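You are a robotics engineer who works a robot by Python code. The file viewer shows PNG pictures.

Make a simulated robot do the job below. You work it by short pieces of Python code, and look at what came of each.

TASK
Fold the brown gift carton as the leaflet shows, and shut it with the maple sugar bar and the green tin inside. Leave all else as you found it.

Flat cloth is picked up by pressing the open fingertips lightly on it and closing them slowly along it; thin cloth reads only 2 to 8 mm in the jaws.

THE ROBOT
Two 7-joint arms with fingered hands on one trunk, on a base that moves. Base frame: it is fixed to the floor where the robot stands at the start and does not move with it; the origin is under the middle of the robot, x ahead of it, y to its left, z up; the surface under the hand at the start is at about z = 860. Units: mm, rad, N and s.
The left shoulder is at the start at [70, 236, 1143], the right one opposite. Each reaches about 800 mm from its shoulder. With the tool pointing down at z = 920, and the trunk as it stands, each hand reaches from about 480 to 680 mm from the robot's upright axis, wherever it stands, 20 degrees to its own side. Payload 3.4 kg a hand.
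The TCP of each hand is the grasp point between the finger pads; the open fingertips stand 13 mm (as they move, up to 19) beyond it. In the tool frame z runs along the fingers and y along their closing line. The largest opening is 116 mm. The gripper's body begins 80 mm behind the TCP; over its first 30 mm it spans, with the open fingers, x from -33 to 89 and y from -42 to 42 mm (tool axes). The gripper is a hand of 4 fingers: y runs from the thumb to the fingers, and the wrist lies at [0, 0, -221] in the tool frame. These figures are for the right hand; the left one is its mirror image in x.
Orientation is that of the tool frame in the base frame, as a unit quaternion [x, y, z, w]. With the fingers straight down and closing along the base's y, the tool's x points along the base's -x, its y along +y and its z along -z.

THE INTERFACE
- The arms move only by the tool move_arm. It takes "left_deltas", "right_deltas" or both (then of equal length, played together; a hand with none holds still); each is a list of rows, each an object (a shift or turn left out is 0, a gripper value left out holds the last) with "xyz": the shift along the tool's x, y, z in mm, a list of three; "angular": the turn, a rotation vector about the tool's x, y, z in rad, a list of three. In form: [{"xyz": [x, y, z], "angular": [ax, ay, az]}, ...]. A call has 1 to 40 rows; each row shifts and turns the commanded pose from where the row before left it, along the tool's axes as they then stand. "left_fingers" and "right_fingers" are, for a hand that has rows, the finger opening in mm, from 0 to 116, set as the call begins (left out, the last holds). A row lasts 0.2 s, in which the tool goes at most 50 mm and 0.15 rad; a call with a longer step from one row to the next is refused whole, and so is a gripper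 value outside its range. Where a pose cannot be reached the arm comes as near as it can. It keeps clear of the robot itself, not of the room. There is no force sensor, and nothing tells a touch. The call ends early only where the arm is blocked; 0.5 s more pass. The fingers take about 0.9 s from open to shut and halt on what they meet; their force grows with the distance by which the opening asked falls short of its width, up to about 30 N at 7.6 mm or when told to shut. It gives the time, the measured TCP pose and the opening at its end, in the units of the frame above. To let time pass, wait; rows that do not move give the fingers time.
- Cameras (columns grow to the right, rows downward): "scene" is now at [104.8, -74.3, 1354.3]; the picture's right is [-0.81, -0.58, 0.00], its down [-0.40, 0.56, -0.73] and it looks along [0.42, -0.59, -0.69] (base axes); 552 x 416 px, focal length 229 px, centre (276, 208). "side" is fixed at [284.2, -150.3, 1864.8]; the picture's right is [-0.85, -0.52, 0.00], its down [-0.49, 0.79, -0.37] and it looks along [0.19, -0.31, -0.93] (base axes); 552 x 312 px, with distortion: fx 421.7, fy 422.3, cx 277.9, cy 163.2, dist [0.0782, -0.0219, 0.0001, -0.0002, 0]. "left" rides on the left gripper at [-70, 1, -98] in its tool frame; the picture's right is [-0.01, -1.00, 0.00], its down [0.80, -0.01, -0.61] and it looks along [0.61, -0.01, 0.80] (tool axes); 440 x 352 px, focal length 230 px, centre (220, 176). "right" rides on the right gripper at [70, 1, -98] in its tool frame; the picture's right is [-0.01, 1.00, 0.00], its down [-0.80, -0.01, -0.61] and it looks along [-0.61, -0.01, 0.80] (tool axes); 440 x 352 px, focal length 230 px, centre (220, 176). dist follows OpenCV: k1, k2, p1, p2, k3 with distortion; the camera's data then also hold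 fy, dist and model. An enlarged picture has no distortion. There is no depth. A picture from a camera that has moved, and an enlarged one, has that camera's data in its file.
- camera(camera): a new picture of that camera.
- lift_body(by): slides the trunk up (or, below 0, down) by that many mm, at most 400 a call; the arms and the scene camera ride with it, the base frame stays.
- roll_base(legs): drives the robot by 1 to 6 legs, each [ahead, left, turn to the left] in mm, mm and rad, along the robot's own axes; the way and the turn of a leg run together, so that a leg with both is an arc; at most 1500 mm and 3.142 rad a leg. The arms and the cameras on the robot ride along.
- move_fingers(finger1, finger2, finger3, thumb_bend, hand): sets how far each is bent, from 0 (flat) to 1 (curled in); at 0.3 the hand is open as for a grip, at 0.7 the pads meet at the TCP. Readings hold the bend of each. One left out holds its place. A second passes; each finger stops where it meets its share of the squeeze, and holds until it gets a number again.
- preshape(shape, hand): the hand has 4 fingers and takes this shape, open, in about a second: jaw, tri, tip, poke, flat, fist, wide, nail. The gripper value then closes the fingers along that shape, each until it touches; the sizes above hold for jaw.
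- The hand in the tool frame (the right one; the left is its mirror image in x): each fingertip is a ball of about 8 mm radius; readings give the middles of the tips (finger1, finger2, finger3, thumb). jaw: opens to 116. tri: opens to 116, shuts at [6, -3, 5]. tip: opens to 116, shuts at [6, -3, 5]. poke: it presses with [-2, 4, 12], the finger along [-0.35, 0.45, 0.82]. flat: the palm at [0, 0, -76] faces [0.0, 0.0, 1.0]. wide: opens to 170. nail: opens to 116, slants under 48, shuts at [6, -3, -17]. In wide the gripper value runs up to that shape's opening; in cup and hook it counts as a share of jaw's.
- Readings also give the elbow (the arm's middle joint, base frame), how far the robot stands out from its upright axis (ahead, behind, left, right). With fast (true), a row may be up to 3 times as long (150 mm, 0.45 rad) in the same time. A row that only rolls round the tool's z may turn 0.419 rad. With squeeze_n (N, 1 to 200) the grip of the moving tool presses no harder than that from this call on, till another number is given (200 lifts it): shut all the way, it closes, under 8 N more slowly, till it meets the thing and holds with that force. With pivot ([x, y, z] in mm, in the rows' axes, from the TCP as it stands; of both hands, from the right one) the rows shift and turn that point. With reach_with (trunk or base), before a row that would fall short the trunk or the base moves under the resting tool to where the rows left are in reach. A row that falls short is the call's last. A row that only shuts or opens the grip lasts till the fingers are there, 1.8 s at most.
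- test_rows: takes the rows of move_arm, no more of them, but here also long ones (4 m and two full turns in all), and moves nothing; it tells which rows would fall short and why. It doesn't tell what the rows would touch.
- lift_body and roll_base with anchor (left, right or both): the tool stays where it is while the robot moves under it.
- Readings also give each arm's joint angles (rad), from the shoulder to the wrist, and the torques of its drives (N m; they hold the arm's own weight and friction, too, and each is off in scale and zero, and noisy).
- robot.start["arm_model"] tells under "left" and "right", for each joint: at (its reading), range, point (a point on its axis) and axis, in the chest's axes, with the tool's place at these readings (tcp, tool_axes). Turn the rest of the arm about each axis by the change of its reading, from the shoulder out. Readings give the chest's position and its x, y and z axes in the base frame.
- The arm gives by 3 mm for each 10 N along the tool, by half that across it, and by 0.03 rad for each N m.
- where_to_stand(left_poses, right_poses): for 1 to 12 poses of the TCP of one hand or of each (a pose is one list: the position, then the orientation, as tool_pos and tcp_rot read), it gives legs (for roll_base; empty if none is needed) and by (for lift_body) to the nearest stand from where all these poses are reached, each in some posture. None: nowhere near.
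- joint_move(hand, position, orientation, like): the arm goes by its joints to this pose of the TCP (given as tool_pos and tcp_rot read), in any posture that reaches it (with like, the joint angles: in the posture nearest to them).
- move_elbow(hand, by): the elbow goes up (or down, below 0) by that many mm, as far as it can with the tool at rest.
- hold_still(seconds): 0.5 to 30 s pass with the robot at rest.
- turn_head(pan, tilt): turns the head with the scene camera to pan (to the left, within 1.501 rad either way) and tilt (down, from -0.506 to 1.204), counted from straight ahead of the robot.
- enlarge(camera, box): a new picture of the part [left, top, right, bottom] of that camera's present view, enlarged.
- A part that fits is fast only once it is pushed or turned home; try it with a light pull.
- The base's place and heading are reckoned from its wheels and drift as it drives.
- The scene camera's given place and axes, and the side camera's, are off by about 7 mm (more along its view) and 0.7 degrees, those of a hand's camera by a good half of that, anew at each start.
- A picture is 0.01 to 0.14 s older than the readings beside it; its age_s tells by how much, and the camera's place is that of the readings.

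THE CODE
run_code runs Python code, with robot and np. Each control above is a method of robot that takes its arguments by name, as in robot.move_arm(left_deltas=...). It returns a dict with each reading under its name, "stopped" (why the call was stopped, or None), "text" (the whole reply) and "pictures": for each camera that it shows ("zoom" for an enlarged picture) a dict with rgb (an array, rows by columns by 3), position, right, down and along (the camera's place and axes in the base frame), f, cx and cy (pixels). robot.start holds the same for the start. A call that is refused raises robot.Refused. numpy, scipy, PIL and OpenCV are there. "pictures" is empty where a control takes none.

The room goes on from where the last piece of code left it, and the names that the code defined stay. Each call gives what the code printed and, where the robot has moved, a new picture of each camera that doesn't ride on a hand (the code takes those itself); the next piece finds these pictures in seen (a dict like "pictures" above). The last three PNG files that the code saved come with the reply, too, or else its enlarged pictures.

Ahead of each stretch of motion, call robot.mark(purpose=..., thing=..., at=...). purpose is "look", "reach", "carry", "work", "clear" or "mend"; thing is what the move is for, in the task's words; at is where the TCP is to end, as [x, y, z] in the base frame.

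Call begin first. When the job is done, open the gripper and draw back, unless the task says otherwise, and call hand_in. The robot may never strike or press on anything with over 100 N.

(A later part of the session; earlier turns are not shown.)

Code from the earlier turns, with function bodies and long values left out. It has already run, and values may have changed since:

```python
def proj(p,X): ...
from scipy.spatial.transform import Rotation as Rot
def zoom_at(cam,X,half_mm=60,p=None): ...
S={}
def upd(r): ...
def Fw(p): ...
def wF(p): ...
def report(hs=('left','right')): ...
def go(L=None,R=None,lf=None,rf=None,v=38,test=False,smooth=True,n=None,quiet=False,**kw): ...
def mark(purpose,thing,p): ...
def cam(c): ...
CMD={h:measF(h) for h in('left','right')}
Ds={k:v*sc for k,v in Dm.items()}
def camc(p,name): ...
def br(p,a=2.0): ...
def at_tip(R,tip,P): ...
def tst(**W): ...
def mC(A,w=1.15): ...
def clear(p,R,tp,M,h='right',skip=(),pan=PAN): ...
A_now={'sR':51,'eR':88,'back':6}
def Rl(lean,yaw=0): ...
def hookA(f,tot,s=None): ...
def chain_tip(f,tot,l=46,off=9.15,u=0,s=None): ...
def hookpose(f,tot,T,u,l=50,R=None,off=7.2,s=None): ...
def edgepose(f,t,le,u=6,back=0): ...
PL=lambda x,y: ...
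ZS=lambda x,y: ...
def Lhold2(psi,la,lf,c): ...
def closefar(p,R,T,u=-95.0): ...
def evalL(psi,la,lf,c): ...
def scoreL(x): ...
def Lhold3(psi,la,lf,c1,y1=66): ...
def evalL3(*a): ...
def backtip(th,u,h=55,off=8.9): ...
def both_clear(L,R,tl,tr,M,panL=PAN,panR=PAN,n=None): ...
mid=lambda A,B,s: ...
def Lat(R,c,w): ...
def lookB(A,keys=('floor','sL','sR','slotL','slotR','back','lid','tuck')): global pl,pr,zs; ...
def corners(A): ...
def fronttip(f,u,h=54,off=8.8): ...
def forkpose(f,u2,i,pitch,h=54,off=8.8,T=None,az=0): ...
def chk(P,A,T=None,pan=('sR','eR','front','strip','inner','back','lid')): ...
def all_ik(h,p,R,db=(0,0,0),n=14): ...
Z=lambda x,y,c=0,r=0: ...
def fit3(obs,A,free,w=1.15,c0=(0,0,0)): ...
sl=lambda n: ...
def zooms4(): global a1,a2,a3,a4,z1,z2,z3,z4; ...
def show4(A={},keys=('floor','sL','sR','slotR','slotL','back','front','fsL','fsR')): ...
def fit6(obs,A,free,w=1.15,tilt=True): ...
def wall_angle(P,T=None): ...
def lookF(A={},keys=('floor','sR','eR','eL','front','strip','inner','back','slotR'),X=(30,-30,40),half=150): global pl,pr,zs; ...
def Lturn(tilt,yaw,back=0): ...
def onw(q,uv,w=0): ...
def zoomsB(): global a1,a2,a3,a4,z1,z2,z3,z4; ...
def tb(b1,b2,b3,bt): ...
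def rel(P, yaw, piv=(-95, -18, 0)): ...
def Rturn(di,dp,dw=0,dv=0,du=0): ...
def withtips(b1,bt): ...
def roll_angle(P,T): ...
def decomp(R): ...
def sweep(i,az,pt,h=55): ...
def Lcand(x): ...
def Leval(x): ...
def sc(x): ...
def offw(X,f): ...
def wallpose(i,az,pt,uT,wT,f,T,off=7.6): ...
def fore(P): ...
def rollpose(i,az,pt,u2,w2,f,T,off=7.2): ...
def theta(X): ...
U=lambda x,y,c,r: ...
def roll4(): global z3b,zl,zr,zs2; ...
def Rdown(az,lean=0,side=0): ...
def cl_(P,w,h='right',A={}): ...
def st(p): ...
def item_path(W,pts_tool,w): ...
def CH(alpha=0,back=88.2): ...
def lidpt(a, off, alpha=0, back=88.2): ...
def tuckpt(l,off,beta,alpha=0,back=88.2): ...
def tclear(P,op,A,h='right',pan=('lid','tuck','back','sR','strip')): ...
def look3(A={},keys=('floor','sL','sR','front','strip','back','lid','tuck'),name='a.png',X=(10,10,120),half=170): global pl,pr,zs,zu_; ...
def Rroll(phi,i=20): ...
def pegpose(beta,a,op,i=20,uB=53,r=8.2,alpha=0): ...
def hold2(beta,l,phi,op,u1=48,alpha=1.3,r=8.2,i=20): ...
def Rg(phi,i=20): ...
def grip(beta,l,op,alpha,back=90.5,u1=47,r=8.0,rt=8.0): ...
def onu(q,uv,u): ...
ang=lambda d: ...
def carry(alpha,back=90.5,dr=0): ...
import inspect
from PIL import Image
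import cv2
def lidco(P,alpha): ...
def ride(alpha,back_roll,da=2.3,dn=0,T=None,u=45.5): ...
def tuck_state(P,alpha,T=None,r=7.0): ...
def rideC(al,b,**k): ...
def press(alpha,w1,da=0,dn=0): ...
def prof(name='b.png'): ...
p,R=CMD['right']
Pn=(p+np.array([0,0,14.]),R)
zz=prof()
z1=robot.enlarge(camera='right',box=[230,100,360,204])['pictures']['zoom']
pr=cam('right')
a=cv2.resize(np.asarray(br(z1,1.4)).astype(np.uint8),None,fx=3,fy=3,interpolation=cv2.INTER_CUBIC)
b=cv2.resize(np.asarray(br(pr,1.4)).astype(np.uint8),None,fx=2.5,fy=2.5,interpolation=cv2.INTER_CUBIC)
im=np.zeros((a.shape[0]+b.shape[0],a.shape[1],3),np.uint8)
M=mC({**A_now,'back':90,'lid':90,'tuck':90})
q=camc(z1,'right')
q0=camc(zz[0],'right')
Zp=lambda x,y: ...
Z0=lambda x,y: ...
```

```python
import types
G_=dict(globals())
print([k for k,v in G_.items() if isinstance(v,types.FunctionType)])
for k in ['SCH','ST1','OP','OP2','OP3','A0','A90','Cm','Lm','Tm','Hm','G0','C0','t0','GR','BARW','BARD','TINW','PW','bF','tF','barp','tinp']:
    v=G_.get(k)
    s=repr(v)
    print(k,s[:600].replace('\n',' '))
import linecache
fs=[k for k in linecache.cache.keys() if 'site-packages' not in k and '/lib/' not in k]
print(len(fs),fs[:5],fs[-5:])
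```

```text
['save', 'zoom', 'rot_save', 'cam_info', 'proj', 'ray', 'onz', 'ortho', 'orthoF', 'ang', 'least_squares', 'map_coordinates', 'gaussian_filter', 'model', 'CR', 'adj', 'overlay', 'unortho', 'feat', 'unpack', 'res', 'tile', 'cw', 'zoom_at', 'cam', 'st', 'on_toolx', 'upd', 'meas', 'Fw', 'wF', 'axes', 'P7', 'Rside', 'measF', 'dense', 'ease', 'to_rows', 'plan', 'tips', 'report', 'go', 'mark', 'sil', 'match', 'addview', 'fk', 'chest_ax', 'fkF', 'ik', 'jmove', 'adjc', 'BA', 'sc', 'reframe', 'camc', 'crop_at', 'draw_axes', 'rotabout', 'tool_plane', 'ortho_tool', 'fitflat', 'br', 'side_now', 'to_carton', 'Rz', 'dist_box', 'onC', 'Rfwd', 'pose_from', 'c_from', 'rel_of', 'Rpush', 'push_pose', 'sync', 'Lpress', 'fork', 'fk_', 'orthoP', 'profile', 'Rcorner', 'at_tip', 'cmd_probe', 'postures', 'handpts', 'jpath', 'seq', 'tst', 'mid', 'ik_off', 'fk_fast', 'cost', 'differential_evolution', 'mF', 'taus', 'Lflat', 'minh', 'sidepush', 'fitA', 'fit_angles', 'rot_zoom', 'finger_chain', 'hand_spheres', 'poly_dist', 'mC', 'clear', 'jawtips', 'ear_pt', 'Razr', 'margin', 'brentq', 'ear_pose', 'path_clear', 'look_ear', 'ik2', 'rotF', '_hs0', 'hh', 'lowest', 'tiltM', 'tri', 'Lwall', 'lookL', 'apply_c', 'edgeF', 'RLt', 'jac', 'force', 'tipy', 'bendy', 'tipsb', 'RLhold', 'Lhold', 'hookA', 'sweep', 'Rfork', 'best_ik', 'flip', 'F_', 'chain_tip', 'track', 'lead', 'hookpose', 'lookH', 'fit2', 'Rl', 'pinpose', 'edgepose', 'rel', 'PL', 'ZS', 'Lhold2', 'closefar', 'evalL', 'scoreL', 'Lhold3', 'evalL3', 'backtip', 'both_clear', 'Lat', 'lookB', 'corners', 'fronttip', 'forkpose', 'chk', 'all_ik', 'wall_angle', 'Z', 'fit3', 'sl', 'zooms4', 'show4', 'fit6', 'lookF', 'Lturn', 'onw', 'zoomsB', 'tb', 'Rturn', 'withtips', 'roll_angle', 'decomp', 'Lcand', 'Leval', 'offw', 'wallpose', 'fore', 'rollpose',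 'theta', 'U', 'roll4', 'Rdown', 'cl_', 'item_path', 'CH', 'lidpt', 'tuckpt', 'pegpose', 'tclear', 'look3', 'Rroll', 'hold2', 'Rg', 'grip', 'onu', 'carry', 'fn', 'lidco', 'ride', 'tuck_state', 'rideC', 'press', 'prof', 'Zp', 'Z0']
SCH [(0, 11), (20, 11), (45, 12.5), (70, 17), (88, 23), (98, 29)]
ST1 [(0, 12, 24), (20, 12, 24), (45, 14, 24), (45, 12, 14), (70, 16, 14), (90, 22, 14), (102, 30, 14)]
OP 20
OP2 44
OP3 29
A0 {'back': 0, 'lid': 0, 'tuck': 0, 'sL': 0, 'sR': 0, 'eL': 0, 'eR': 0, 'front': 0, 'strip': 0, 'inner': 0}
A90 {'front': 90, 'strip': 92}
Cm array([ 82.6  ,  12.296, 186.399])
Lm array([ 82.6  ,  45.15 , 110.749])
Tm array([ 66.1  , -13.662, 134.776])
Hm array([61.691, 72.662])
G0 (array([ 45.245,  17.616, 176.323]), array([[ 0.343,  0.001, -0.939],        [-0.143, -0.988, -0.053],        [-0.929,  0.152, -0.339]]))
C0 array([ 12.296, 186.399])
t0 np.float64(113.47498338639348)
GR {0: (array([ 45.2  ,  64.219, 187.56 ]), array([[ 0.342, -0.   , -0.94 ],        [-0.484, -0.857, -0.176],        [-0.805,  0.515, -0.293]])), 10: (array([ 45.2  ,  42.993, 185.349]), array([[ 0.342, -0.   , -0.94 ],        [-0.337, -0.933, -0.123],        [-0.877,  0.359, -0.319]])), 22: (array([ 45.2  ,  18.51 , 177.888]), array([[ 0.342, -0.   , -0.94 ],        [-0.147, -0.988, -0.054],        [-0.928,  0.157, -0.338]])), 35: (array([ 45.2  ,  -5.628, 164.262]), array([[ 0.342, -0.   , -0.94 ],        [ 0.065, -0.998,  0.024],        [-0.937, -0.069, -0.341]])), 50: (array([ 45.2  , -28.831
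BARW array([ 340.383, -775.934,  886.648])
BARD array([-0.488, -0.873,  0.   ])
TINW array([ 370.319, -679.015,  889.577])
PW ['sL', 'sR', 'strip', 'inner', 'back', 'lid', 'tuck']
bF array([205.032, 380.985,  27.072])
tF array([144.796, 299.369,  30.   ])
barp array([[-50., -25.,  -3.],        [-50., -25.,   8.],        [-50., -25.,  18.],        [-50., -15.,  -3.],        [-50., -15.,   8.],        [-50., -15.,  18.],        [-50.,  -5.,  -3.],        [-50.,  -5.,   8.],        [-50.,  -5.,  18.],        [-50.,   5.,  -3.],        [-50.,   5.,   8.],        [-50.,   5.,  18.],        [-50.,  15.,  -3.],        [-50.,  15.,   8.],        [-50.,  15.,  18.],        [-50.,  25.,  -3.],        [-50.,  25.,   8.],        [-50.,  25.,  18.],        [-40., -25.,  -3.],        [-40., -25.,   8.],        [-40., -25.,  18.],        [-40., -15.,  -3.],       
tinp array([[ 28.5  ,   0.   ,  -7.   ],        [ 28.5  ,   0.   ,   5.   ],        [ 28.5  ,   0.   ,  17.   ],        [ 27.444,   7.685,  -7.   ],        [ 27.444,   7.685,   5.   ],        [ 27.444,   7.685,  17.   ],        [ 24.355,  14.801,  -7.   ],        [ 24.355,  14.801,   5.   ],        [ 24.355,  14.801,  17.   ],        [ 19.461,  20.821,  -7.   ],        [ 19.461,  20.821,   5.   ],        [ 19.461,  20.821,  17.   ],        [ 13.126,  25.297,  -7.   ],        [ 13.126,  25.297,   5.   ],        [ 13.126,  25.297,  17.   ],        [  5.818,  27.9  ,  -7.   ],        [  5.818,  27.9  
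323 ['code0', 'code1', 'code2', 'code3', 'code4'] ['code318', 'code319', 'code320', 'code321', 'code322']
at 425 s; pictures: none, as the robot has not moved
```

```python
import re
src={int(k[4:]):''.join(linecache.cache[k][2]) for k in fs if k.startswith('code') and k[4:].isdigit()}
for i in sorted(src):
    for ln in src[i].split('\n'):
        if re.search(r'spring|creep|rest\b|relax',ln) and i<305: print(i,ln[:200])
print('-----')
for i in sorted(src):
    if i>=310: break
    d=re.findall(r"(?:\{[^{}]*'(?:sL|sR|eL|eR|front|back|inner|tuck|strip)'\s*:[^{}]*\}|A_now\.update\([^)]*\)|A_now\[[^\n;]*)",src[i])
    mv=('go(' in src[i]) or ('move_' in src[i])
    if d: print(i,'M' if mv else ' ',' | '.join(x[:130] for x in d[-2:]))
```

```text
287     for f in('1','2','3','T','rest'):
287         sk=tuple(x for x in('1','2','3','T','palm','wrist','cam','block') if (x!=f if f!='rest' else x in('1','2','3','T')))
-----
86   {'sR':60} | {'sR':60}
87   {'sR':60+fl+df,'eR':be+(8 if df else 0)}
88   {'sR':60+fl,'eR':be}
89   {'sR':60} | {'sR':60}
90 M {'sR':60,'eR':90}
91   {'sR':x[0],'eR':x[1]} | {'sR':x[0],'eR':x[1]}
92 M {'sR':66,'eR':108}
93   {'sR':70,'eR':110} | {'sR':x[0],'eR':x[1]}
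94 M {'sR':70,'eR':135} | {'sR':68,'eR':135}
95   {'sR':x[0],'eR':x[1]} | {'sR':x[0],'eR':x[1]}
96   {'sR':60,'eR':130} | {'sR':x[0],'eR':x[1]}
97   {'sR':60,'eR':86}
98   {'sR':60,'eR':86}
99 M {'sR':60,'eR':86}
100   {'sR':60,'eR':70} | {'sR':x[0],'eR':x[1]}
101 M {'sR':57,'eR':70}
102   {'sR':60,'eR':70} | {'sR':x[0],'eR':x[1]}
103   {'sR':58,'eR':128} | {'sR':55,'eR':163}
104 M {'sR':55,'eR':160}
105   {'sR':60,'eR':170}
106 M {'sR':54,'eR':92} | {'sR':54,'eR':92}
107   {'sR':54,'eR':88,'back':42} | {'sR':54,'eR':88,'back':45}
108 M {'sR':52,'eR':88,'back':42}
109   {'sR':52,'eR':88,'back':6}
110   {'sR':52,'eR':88,'back':6}
112   {'sR':51,'eR':88,'back':6}
118   {'sL':th} | {'sL':th}
119 M {**A_now,'sL':25,'back':0} | {**A_now,'sL':25,'back':0}
120 M {'sL':102}
121 M {'sL':112}
122 M {'sL':131}
123 M {'sL':55}
124   {**A_now,'sL':55,'eL':0} | A_now.update(sL=x[0],eL=x[1],back=0)
125   {'sL':t,'eL':be} | {'sL':57,'eL':163}
126 M {'sL':60,'eL':128}
127 M {'sL':57,'eL':172}
128 M {'sL':57,'eL':172}
132   {'front':f,'strip':tot/2,'inner':tot/2} | {'back':90,'sL':90,'sR':90,'eL':90,'eR':90}
137 M {'sL':58,'eL':90} | {'sL':58,'eL':90}
138   A_now.update(sL=54.5,eL=89,sR=51,eR=88.5,back=0)
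141   {**A_now,'front':80,'strip':5,'inner':5}
144   {**A_now,'front':58,'strip':20,'inner':20}
146   {'front':f,'strip':s,'inner':tot-s}
149 M {**A_now,**x,'inner':0} | {**x,'inner':0}
151 M {**A_now,**x,'inner':0}
154 M {'front':11,'strip':158,'inner':25}
155 M {'front':30,'strip':84,'inner':0}
160   {'front':12,'strip':165,'inner':0}
161   {**A_now,'front':12,'strip':165,'inner':0}
162   {**A_now,'eR':89+d,'eL':89+d} | {**A_now,'front':12,'strip':165,'inner':0}
163 M {'front':12,'strip':165,'inner':0,'eL':110,'eR':110}
164 M {'front':20,'strip':172,'inner':0,'eL':122,'eR':122}
165 M {'front':28,'strip':84,'inner':0}
166   {**A_now,'front':28,'strip':100} | A_now.update(front=round(B['front'],1)
167   {**AF,'front':f} | {**AF,'front':90,'strip':95,'inner':x}
169   {**A_now,'back':th}
170   {**A_now,'back':5}
171 M {'back':5} | {**A_now,'back':5}
172 M {'back':5}
173 M {'back':85}
174   {**A_now,'back':82}
175 M {'back':90} | {'back':90}
176 M {'back':90} | {'back':90}
177 M {'back':90,'sL':90} | {'back':90,'sL':90}
178   {**A_now,'back':90,'sL':90}
179   A_now.update(back=90,sL=90,eL=90)
180   A_now.update(eR=87.5,eL=90.3) | {'front':f,'sR':sR}
182   {**A_now,'sR':t} | {'front':f,'sR':t}
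186   {**A_now,'sL':72}
188 M {'front':25,'sR':49}
191   A_now.update(back=88.5,sR=50,front=24,strip=101) | {**A_now,'sL':79.3}
200   {**A_now,'sR':t} | {'front':f,'sR':t}
202   {'front':f,'sR':t}
204 M A_now.update(back=87.5)
205 M {'front':k[0],'sR':t} | {'sR':62,'front':26}
206 M {'sR':86,'front':45}
207 M {'sR':90,'sL':90,'front':43}
208 M A_now.update(sL=90,sR=90,eL=90.5,eR=88.5,back=87.5) | {'front':87,'strip':97}
209   {**A_now,'front':72,'strip':100} | {**A_now,'front':72,'strip':100}
210   A_now.update(front=67.5,strip=98.5,back=88,sR=89.5) | {**A_now,'front':f,'strip':st,'inner':inn}
211   {**A_now,'front':f,'strip':st,'inner':inn}
216 M {'front':65}
218   A_now.update(front=58,strip=98.5)
219   {**A_now,'front':90,'strip':97,'inner':x}
220 M {'front':89,'strip':97}
221   {'front':89,'strip':97}
223   A_now.update(front=61,strip=98.5)
225   {**A_now,'front':f,'strip':98.5}
227 M {'front':70}
230   A_now.update(front=60,strip=99) | {**A_now,'front':f,'strip':98}
231   {**A_now,'front':f,'strip':st,'inner':inn}
236   {'front':90,'strip':98}
237 M {'front':77} | {'front':77}
240   {'front':f} | {**A_now,'front':f,'strip':98}
241 M {'front':84,'sL':89}
243   A_now.update(front=79.6,strip=95.3,sL=87.5,sR=89) | {'front':90,'strip':92}
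244   {**A_now,'front':f,'strip':s}
245 M {'front':88,'strip':93}
246 M {'front':88,'strip':93} | {'front':88,'strip':93}
248   A_now.update(front=85,strip=86.5,sL=85.5,sR=85) | {'front':86}
249 M {'front':86,'strip':82} | {'front':86}
250 M {'front':90,'strip':90,'inner':theta(X[1])[0],'sR':90} | {'front':86,'strip':94}
251 M {'front':90,'strip':90,'inner':17}
252 M {'front':90,'strip':90,'inner':theta(tips('right')[1])[0],'sR':89,'sL':89}
253 M {'inner':theta(X[1])[0]} | {'inner':theta(X[1])[0]}
254 M {'inner':theta(tips('right')[1])[0]}
255   {'inner':theta(tips('right')[1])[0]}
256 M {'inner':theta(tips('right')[1])[0]}
257   {**A_now,'inner':70} | {**A_now,'inner':70}
258   {'inner':theta(X[1])[0]}
259 M {'inner':theta(tips('right')[1])[0]}
260 M {'inner':90} | {'inner':85}
265 M {'inner':90}
268   {**A_now,'inner':90} | {**A_now,'inner':90}
269   A_now.update(front=89,strip=78,inner=103,sL=88.5,sR=87,back=88.2)
287   {'tuck':b}
288   {'tuck':b}
292 M {'tuck':b}
293 M {'tuck':45}
294 M {'tuck':b} | {'tuck':98}
295 M {'tuck':52}
296   {**A_now,'tuck':52,'lid':0}
297   A_now.update(lid=1.3,tuck=51) | {'tuck':b}
298 M {'tuck':128}
299   {'back':90.5,'lid':0,'tuck':104} | {'back':90.5,'lid':0,'tuck':117}
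300 M {'back':90.5,'lid':22,'tuck':117}
301   {**A_now,'back':90.5,'tuck':125,'lid':22} | {**A_now,'back':90.5}
304 M {'back':90.5,'lid':24,'tuck':130}
306   {'back':90.5,'lid':24,'tuck':130} | {'back':90.5,'lid':al,'tuck':130}
307   {**A_now,'back':90.5,'lid':24,'tuck':130}
309 M {'back':90.5,'lid':24,'tuck':130}
at 425 s; pictures: none, as the robot has not moved
```

```python
def prof2(name='b.png',X=(80,-50,76)):
    global pr
    pr=cam('right'); c=np.array(proj(pr,Fw(X))).ravel(); y0=int(max(0,c[1]-52))
    z1=robot.enlarge(camera='right',box=[int(c[0]-75),y0,int(c[0]+55),y0+104])['pictures']['zoom']
    z3=zoom_at('scene',Fw((0,0,50)),130)
    ims=[cv2.resize(np.asarray(br(z,1.3)).astype(np.uint8),None,fx=s,fy=s,interpolation=cv2.INTER_CUBIC) for z,s in ((z1,2),(pr,2),(z3,1.5),(cam('left'),1.8))]
    im=np.zeros((704+640,1760,3),np.uint8)
    for i,a in enumerate(ims): im[(i//2)*704:(i//2)*704+a.shape[0],(i%2)*880:(i%2)*880+a.shape[1]]=a
    Image.fromarray(im).save(name); return z1
p,R=CMD['right']; Pn=(p+np.array([0,1.2,8.]),R)
mark('mend','brown gift carton',Pn[0])
r=go(R=[Pn],n=6)
z1=prof2()
```

```text
t 426.1 6 rows
right pos [ 43.9 -29.7 112.7] err [-2.  -2.5  0.2] rot [ 0.53  0.03 -0.21] w 39.7 bend [0.51, 0.5, 0.63, 0.63] elbow [494. 140. 289.]
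   tips [[45.6, -67.2, 97.3], [33.2, -64.2, 132.6], [32.5, -10.2, 126.7], [45.6, -13.1, 92.4]]
   q [0.517, 0.892, -1.438, 2.091, -0.688, -0.592, 0.068] tau [6.3, 2.93, 3.79, 4.36, -0.39, 0.02, -0.12]
at 426 s; pictures: scene, side, b.png
```

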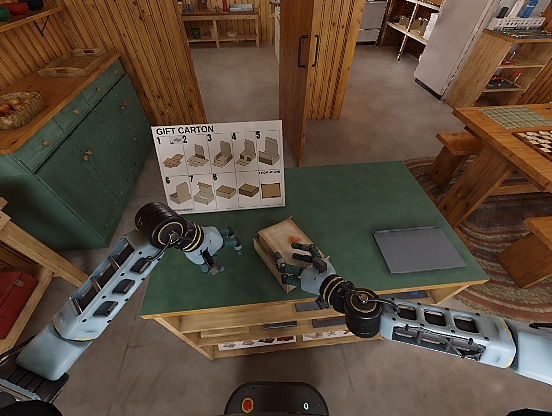

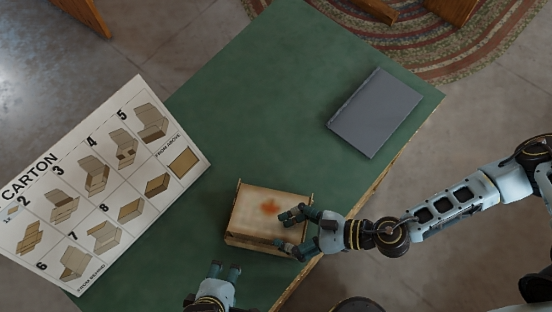

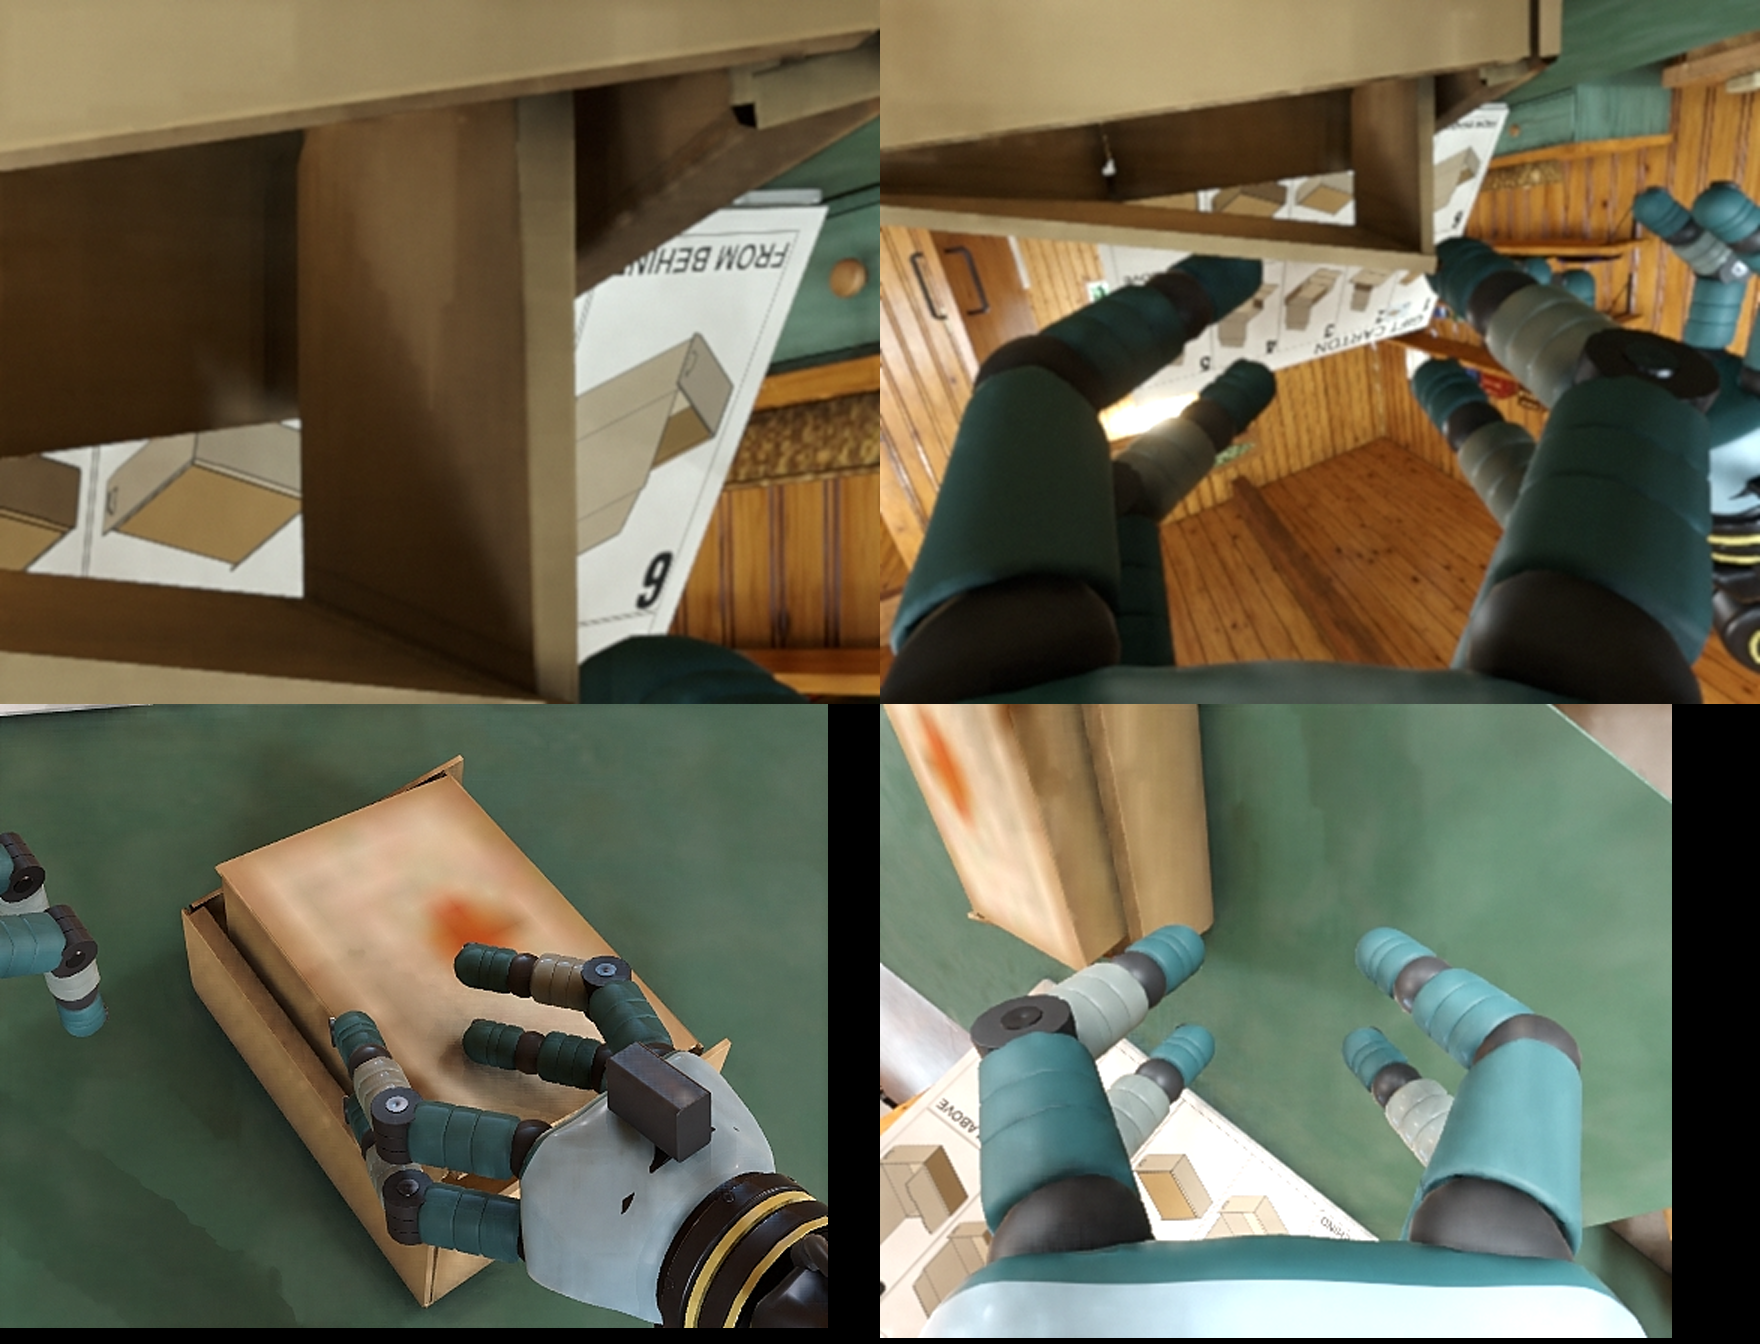

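```python
z5=robot.enlarge(camera='right',box=[130,105,290,150])['pictures']['zoom']
a=cv2.resize(np.asarray(br(z5,1.5)).astype(np.uint8),None,fx=3,fy=3,interpolation=cv2.INTER_CUBIC)
Image.fromarray(a).save('b.png')
q=camc(z1,'right'); Z2=lambda x,y:((x+.5)/2-.5,(y+.5)/2-.5)
for nm,pt,u in [('lid bot',(0,650),82.6),('lid bot',(520,700),82.6),('tuck out top',(579,690),77),('tuck out rim',(575,92),71.5),('far crease',(305,598),-77),('far',(298,200),-68),('far',(304,130),-66),('inner top',(732,100),84),('wall top',(0,150),88.5),('wall top',(870,33),88.5)]:
    print(nm,onu(q,Z2(*pt),u).round(1))
print(wF(q['position']))
```

```text
lid bot [ 82.6 -26.5  86. ]
lid bot [ 82.6 -51.2  91.6]
tuck out top [ 77.  -55.4  92.1]
tuck out rim [ 71.5 -58.   63.4]
far crease [-77.  -51.2  91.8]
far [-68.  -55.1  41.2]
far [-66.  -56.6  33.6]
inner top [ 84.  -61.7  67.2]
wall top [ 88.5 -30.5  66.1]
wall top [ 88.5 -65.7  66.5]
[159.77  -36.624  82.373]
at 426 s; pictures: b.png
```

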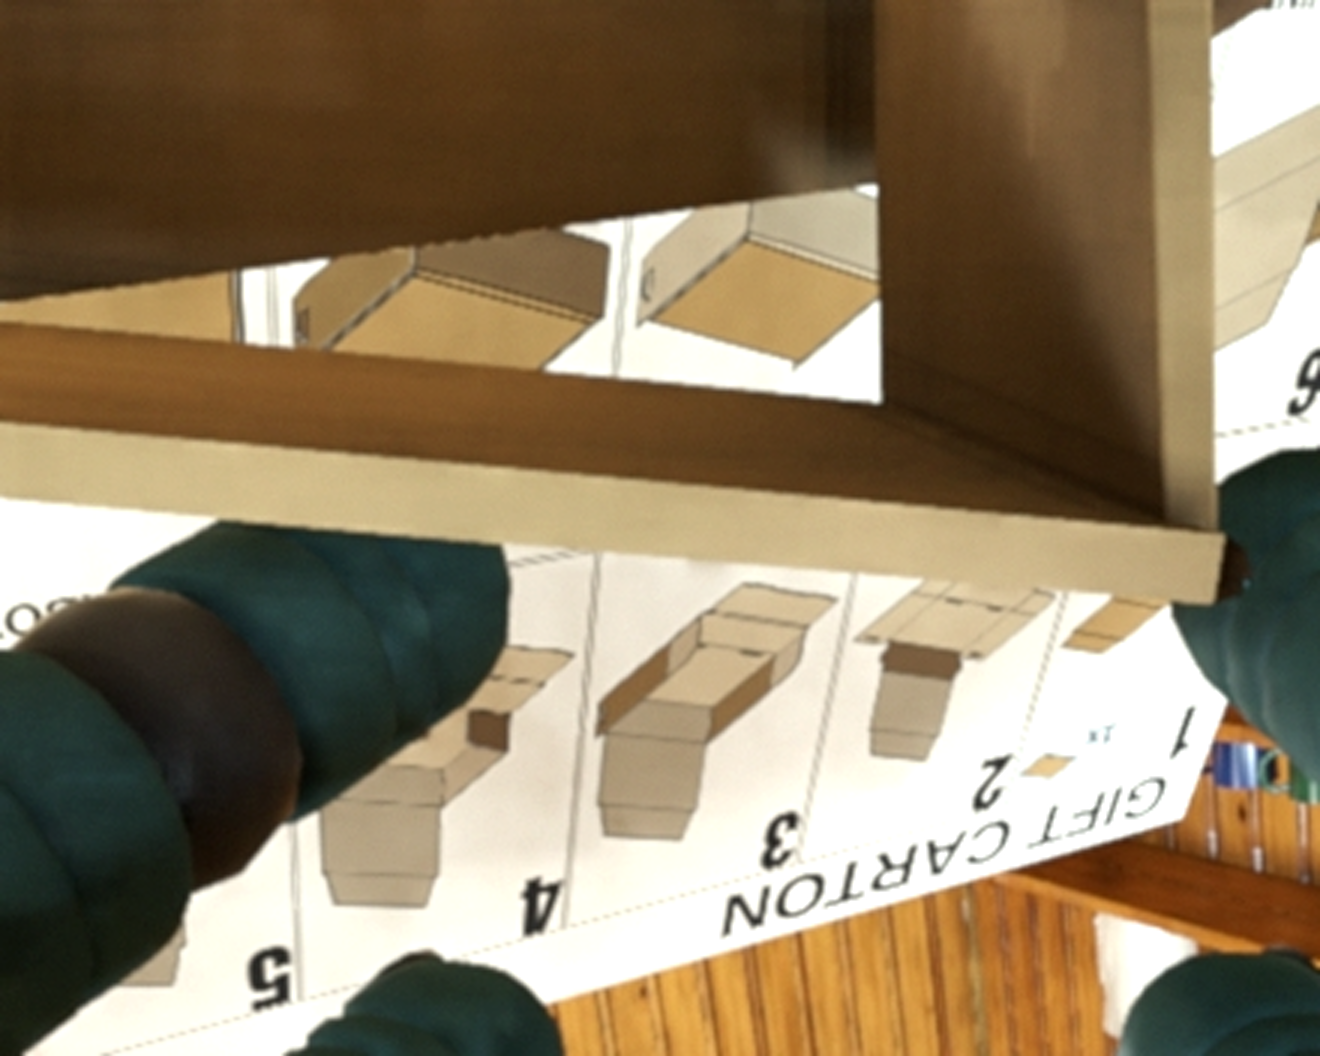

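```python
report(['right'])
TT=np.array([[19.2,35.5,5.3],[-18.8,36.3,4.8],[-19,-17.8,5.3],[18.5,-19.4,4.6]])
print(S['right_fingertips'])
eR=np.array([-1.4,-2.0,1.0])
pc,Rc=CMD['right']; print('thumb cmd',(pc+eR+Rc@TT[3]).round(1), np.degrees(Rot.from_matrix(Rc@Rg(172).T).as_rotvec()).round(1))
def lidang(P,r=9.15,back=88.2):
    H=CH(0,back)[0]; d=np.array(P[1:])-H; return np.degrees(np.arctan2(d[1],d[0])+np.arcsin(r/np.linalg.norm(d)))-back, np.linalg.norm(d)
WO=[]
for th,ph,i in [((45,-11,100),163,24),((43,-6,112),154,31),((40,2,127),150,39),((37,10,142),150,45)]:
    P=at_tip(Rg(ph,i),TT[3],th); al=min(lidang(th)[0],90); WO.append((P[0]-eR,P[1]))
    print(th,round(al,1),'f1',(P[0]+P[1]@TT[0]).round(1),[clear(*P,TT,mC({**A_now,'lid':al,'tuck':b}),'right',skip=('T',),pan=['lid','tuck']) for b in (68,)])
print(tst(R=WO))
```

```text
right pos [ 43.9 -29.7 112.7] err [-2.  -2.5  0.2] rot [ 0.53  0.03 -0.21] w 39.7 bend [0.51, 0.5, 0.63, 0.63] elbow [494. 140. 289.]
   tips [[45.6, -67.2, 97.3], [33.2, -64.2, 132.6], [32.5, -10.2, 126.7], [45.6, -13.1, 92.4]]
   q [0.517, 0.892, -1.438, 2.091, -0.688, -0.592, 0.068] tau [6.3, 2.93, 3.79, 4.36, -0.39, 0.02, -0.12]
[[19.0, 35.5, 5.0], [-18.6, 36.6, 4.6], [-19.0, -17.8, 5.3], [17.8, -18.8, 4.7]]
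thumb cmd [ 46.5 -12.2  92.4] [ 1.  -0.   0.1]
(45, -11, 100) 74.2 f1 [ 44.6 -63.8 115.2] [{'lid': (10.0, '1d0.0'), 'tuck': (10.0, '1d0.0')}]
(43, -6, 112) 65.7 f1 [ 42.8 -55.8 135.2] [{'lid': (11.3, '1d0.0'), 'tuck': (11.3, '1d0.0')}]
(40, 2, 127) 54.8 f1 [ 39.9 -46.  153.6] [{'lid': (11.9, '1d0.0'), 'tuck': (10.9, '1d0.0')}]
(37, 10, 142) 44.6 f1 [ 37.  -38.  168.6] [{'lid': (16.7, '1d0.0'), 'tuck': (10.6, '1d0.0')}]
every row is in reach
at 426 s; pictures: scene, side
```

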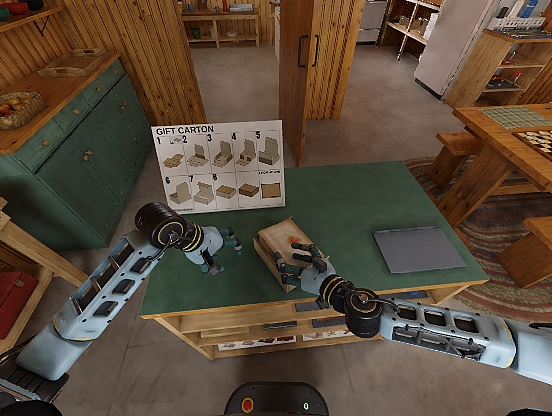

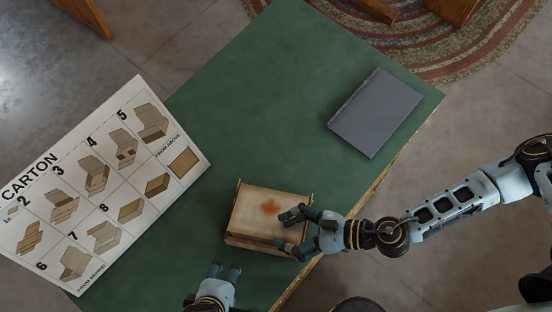

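```python
mark('mend','brown gift carton',WO[-1][0])
r=go(R=WO,n=10)
look3({'back':88.2,'lid':53,'tuck':68},X=(10,0,80),half=160)
```

```text
t 428.6 10 rows
right pos [ 27.7   2.1 164.8] err [-0.9 -1.3 -0. ] rot [ 0.23 -0.03  0.01] w 40.4 bend [0.5, 0.5, 0.63, 0.63] elbow [423. 195. 457.]
   tips [[37.1, -38.8, 168.3], [11.3, -24.8, 191.6], [10.5, 22.3, 164.4], [37.0, 10.5, 141.7]]
   q [1.677, 0.89, -2.206, 2.053, 0.803, -0.169, -0.278] tau [9.39, -0.2, 5.49, 0.52, -0.15, 0.47, 0.0]
at 429 s; pictures: scene, side, a.png
```

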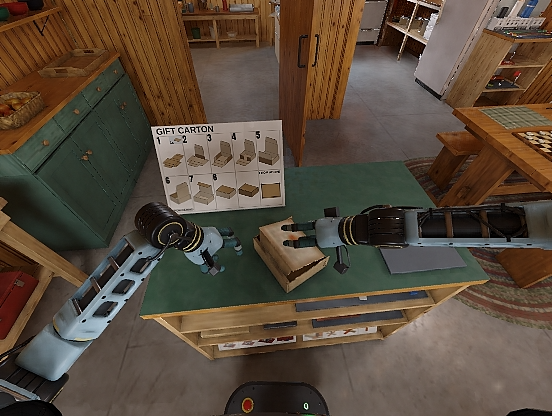

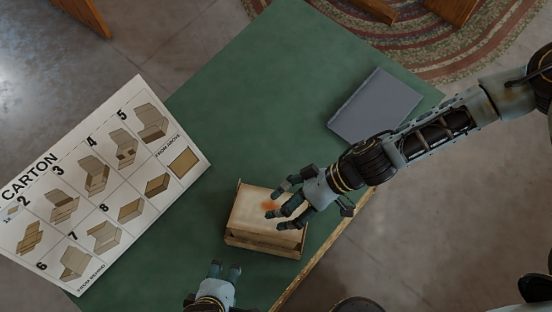

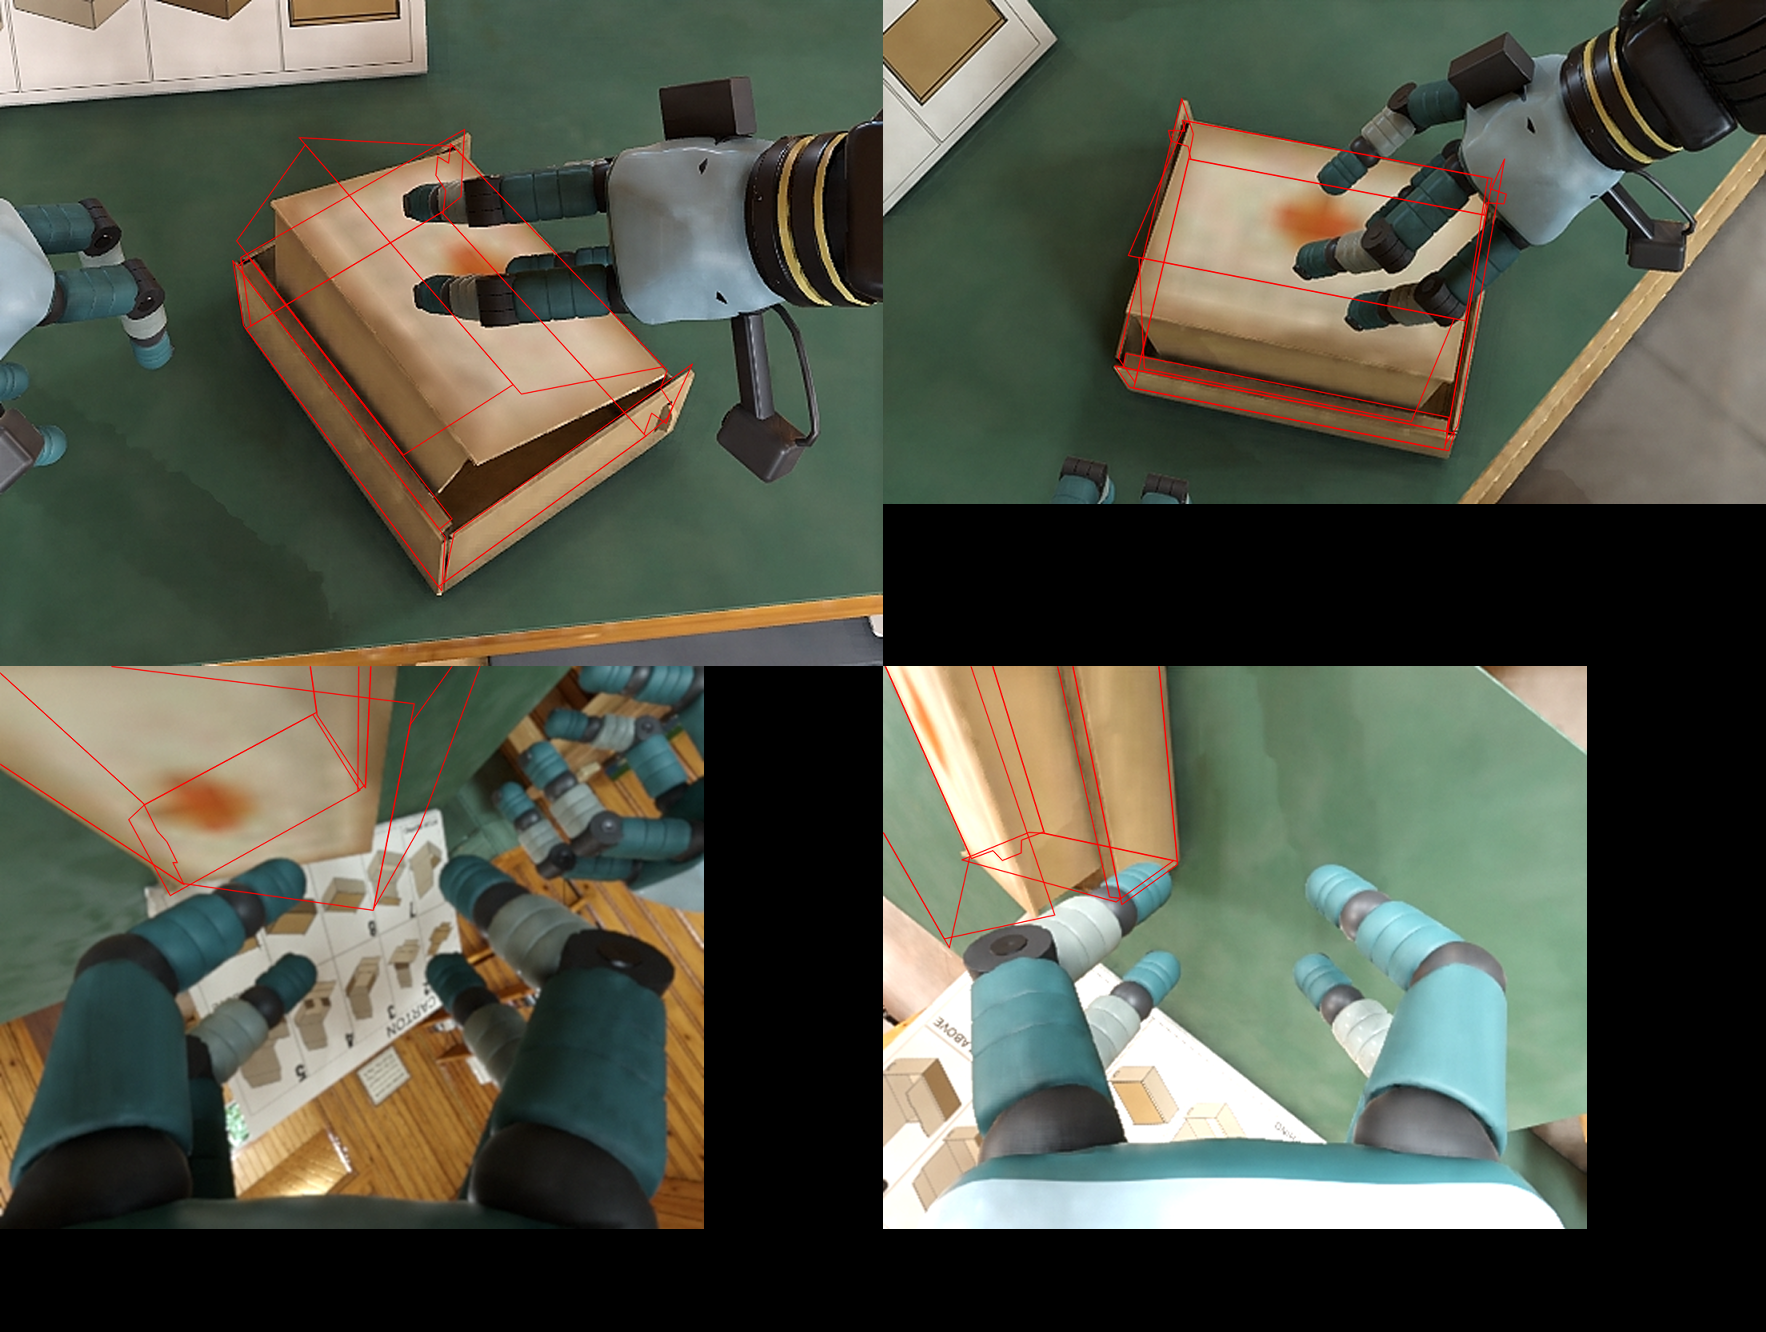

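```python
def meas_pics(name='b.png'):
    global zA,zB
    zA=zoom_at('scene',Fw((70,-45,80)),55); zB=zoom_at('scene',Fw((-70,-45,80)),55)
    im=np.concatenate([cv2.resize(np.asarray(br(z,1.4)).astype(np.uint8),None,fx=1.75,fy=1.75,interpolation=cv2.INTER_CUBIC) for z in (zA,zB)],1)
    Image.fromarray(im).save(name); print(im.shape)
meas_pics()
look3({'back':88.2,'lid':74,'tuck':99},X=(10,0,70),half=130)
```

```text
(728, 1932, 3)
at 429 s; pictures: b.png, a.png
```

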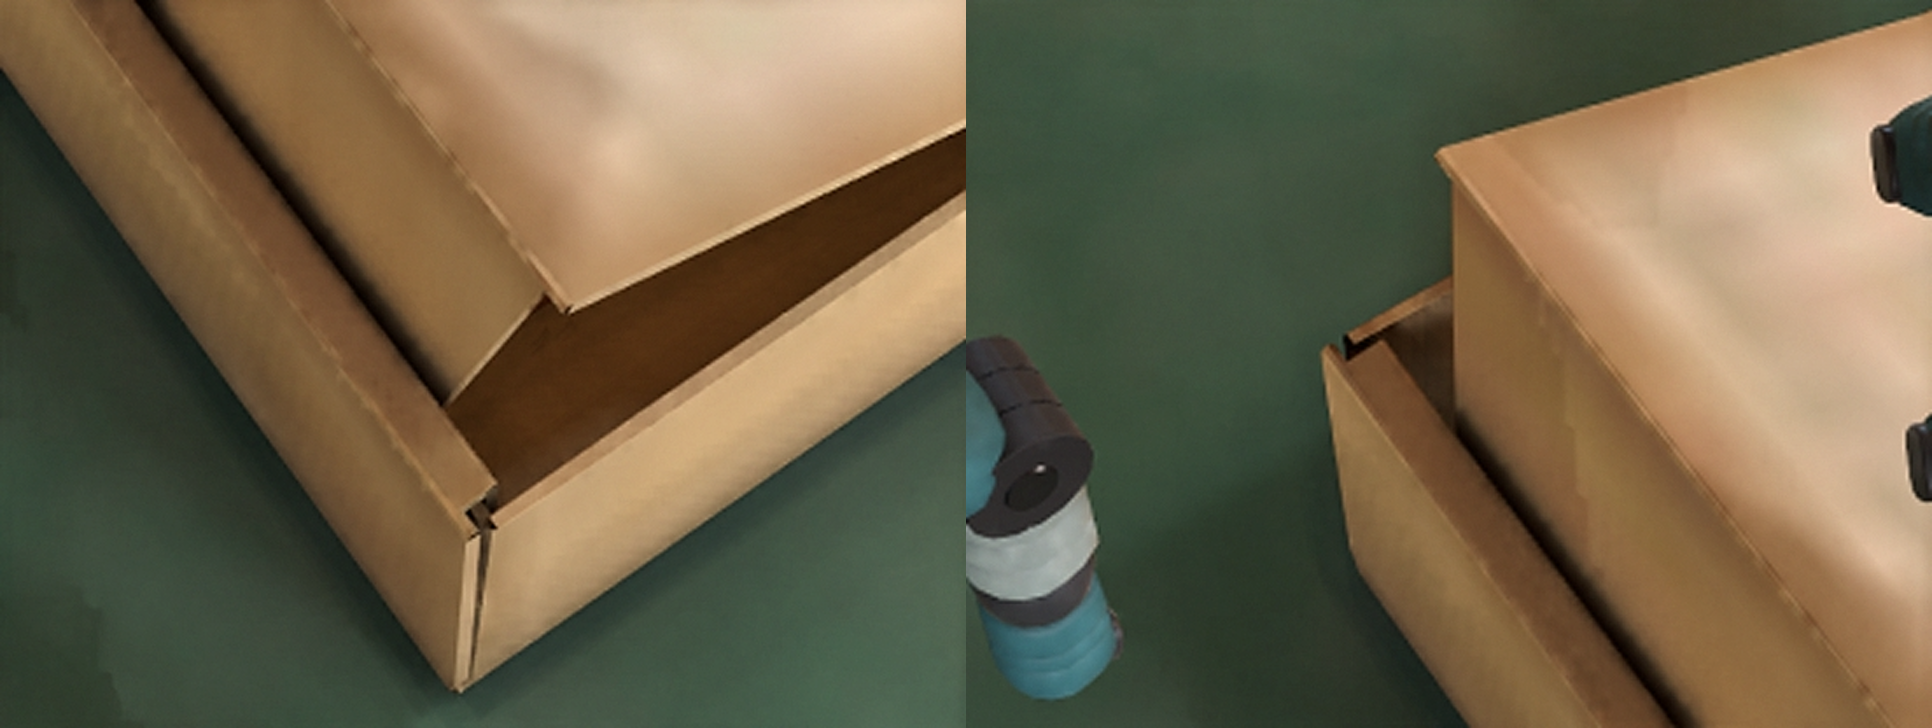

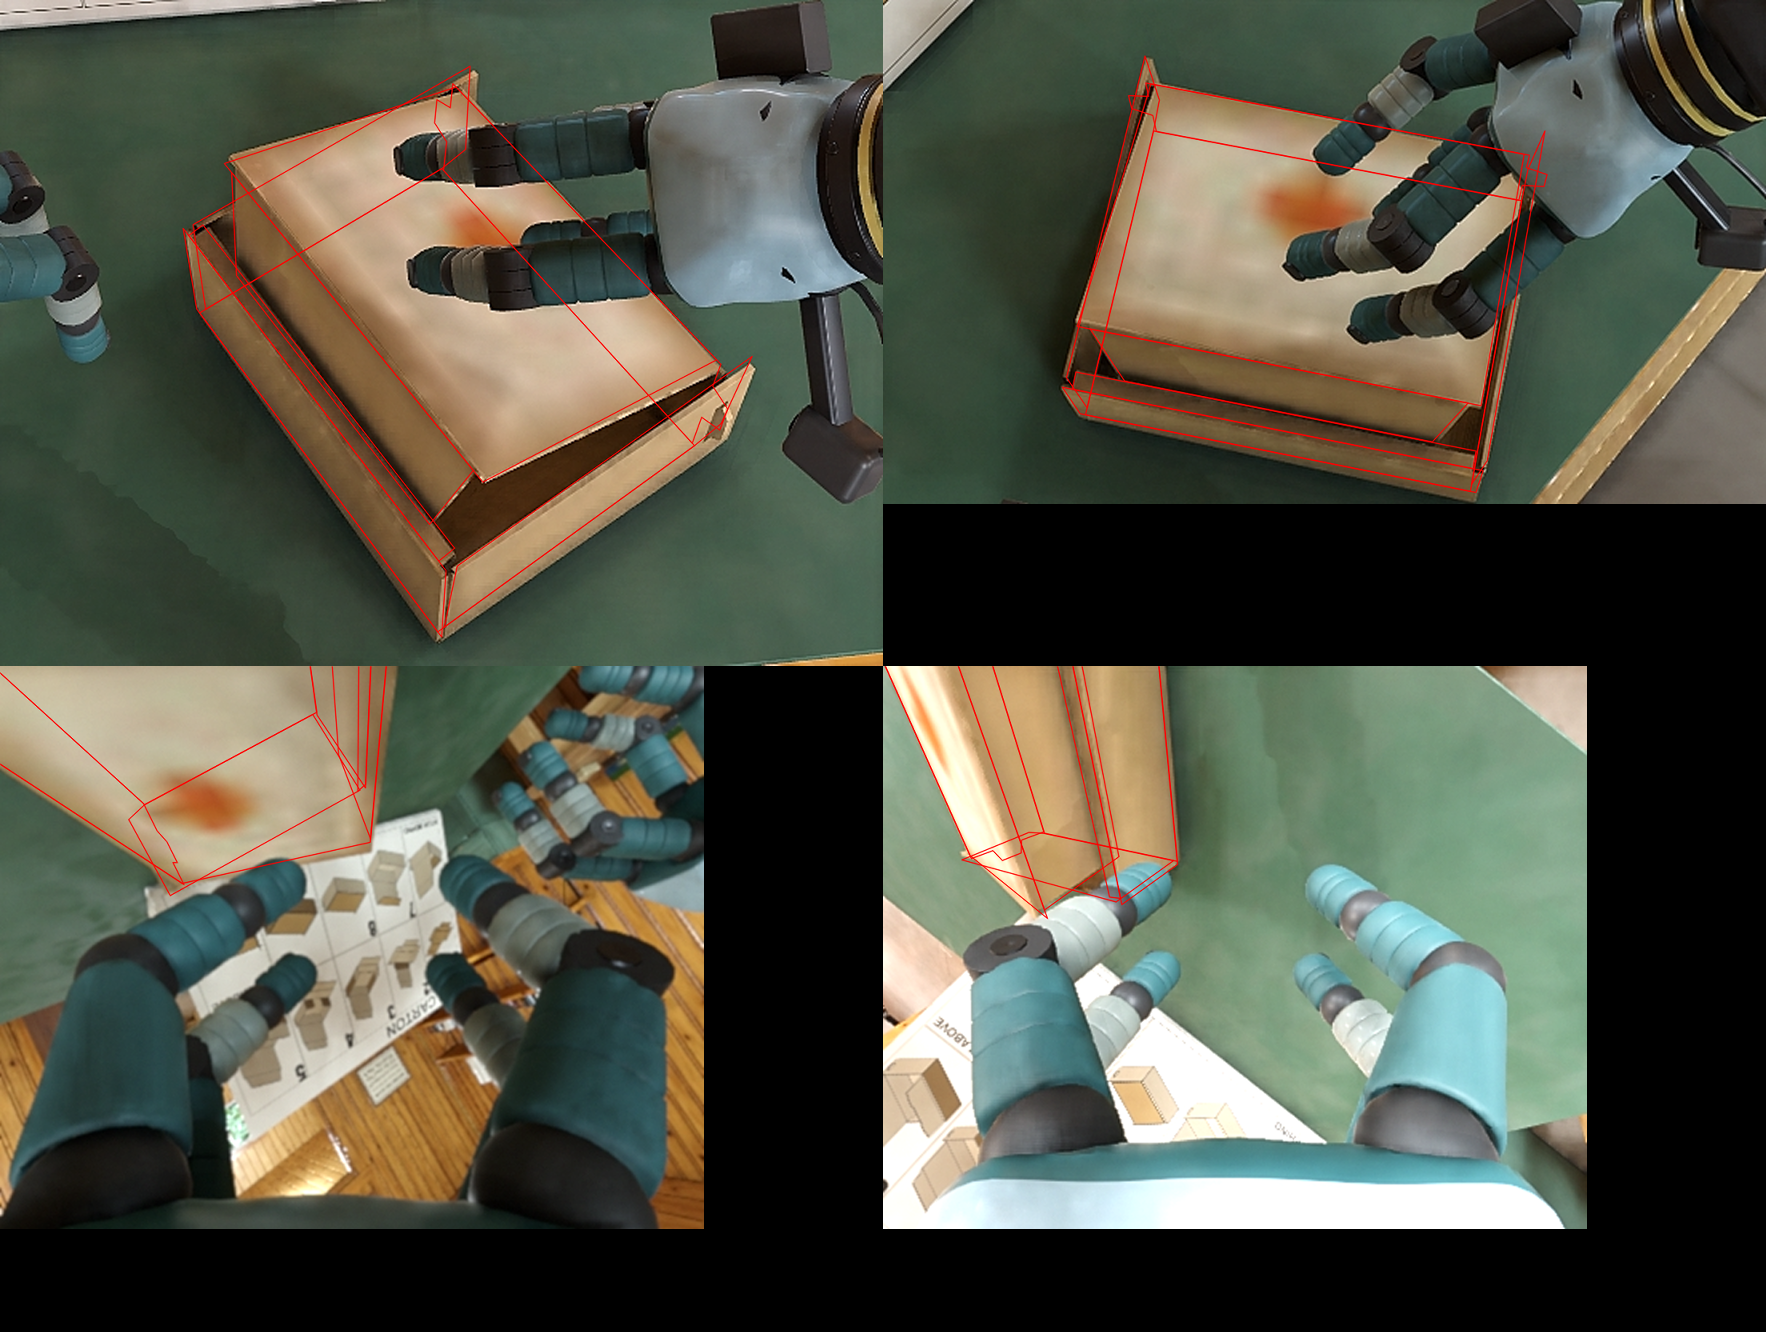

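```python
def shot(): return zoom_at('side',Fw((0,-45,80)),100), zoom_at('scene',Fw((70,-45,80)),55), cam('left')
s0=shot()
r=upd(robot.hold_still(seconds=6))
s1=shot()
def gray(z): return cv2.cvtColor(np.asarray(z['rgb']).astype(np.uint8),cv2.COLOR_RGB2GRAY)
ims=[]
for a,b in zip(s0,s1):
    ga,gb=gray(a).astype(float),gray(b).astype(float); gb*=ga.mean()/gb.mean()
    im=np.clip(np.stack([ga,gb,gb],-1)*1.5,0,255).astype(np.uint8); ims.append(cv2.resize(im,(640,int(640*im.shape[0]/im.shape[1])),interpolation=cv2.INTER_CUBIC))
h=max(i.shape[0] for i in ims); Image.fromarray(np.concatenate([np.pad(i,((0,h-i.shape[0]),(0,0),(0,0))) for i in ims],1)).save('b.png')
```

```text
at 435 s; pictures: scene, side, b.png
```

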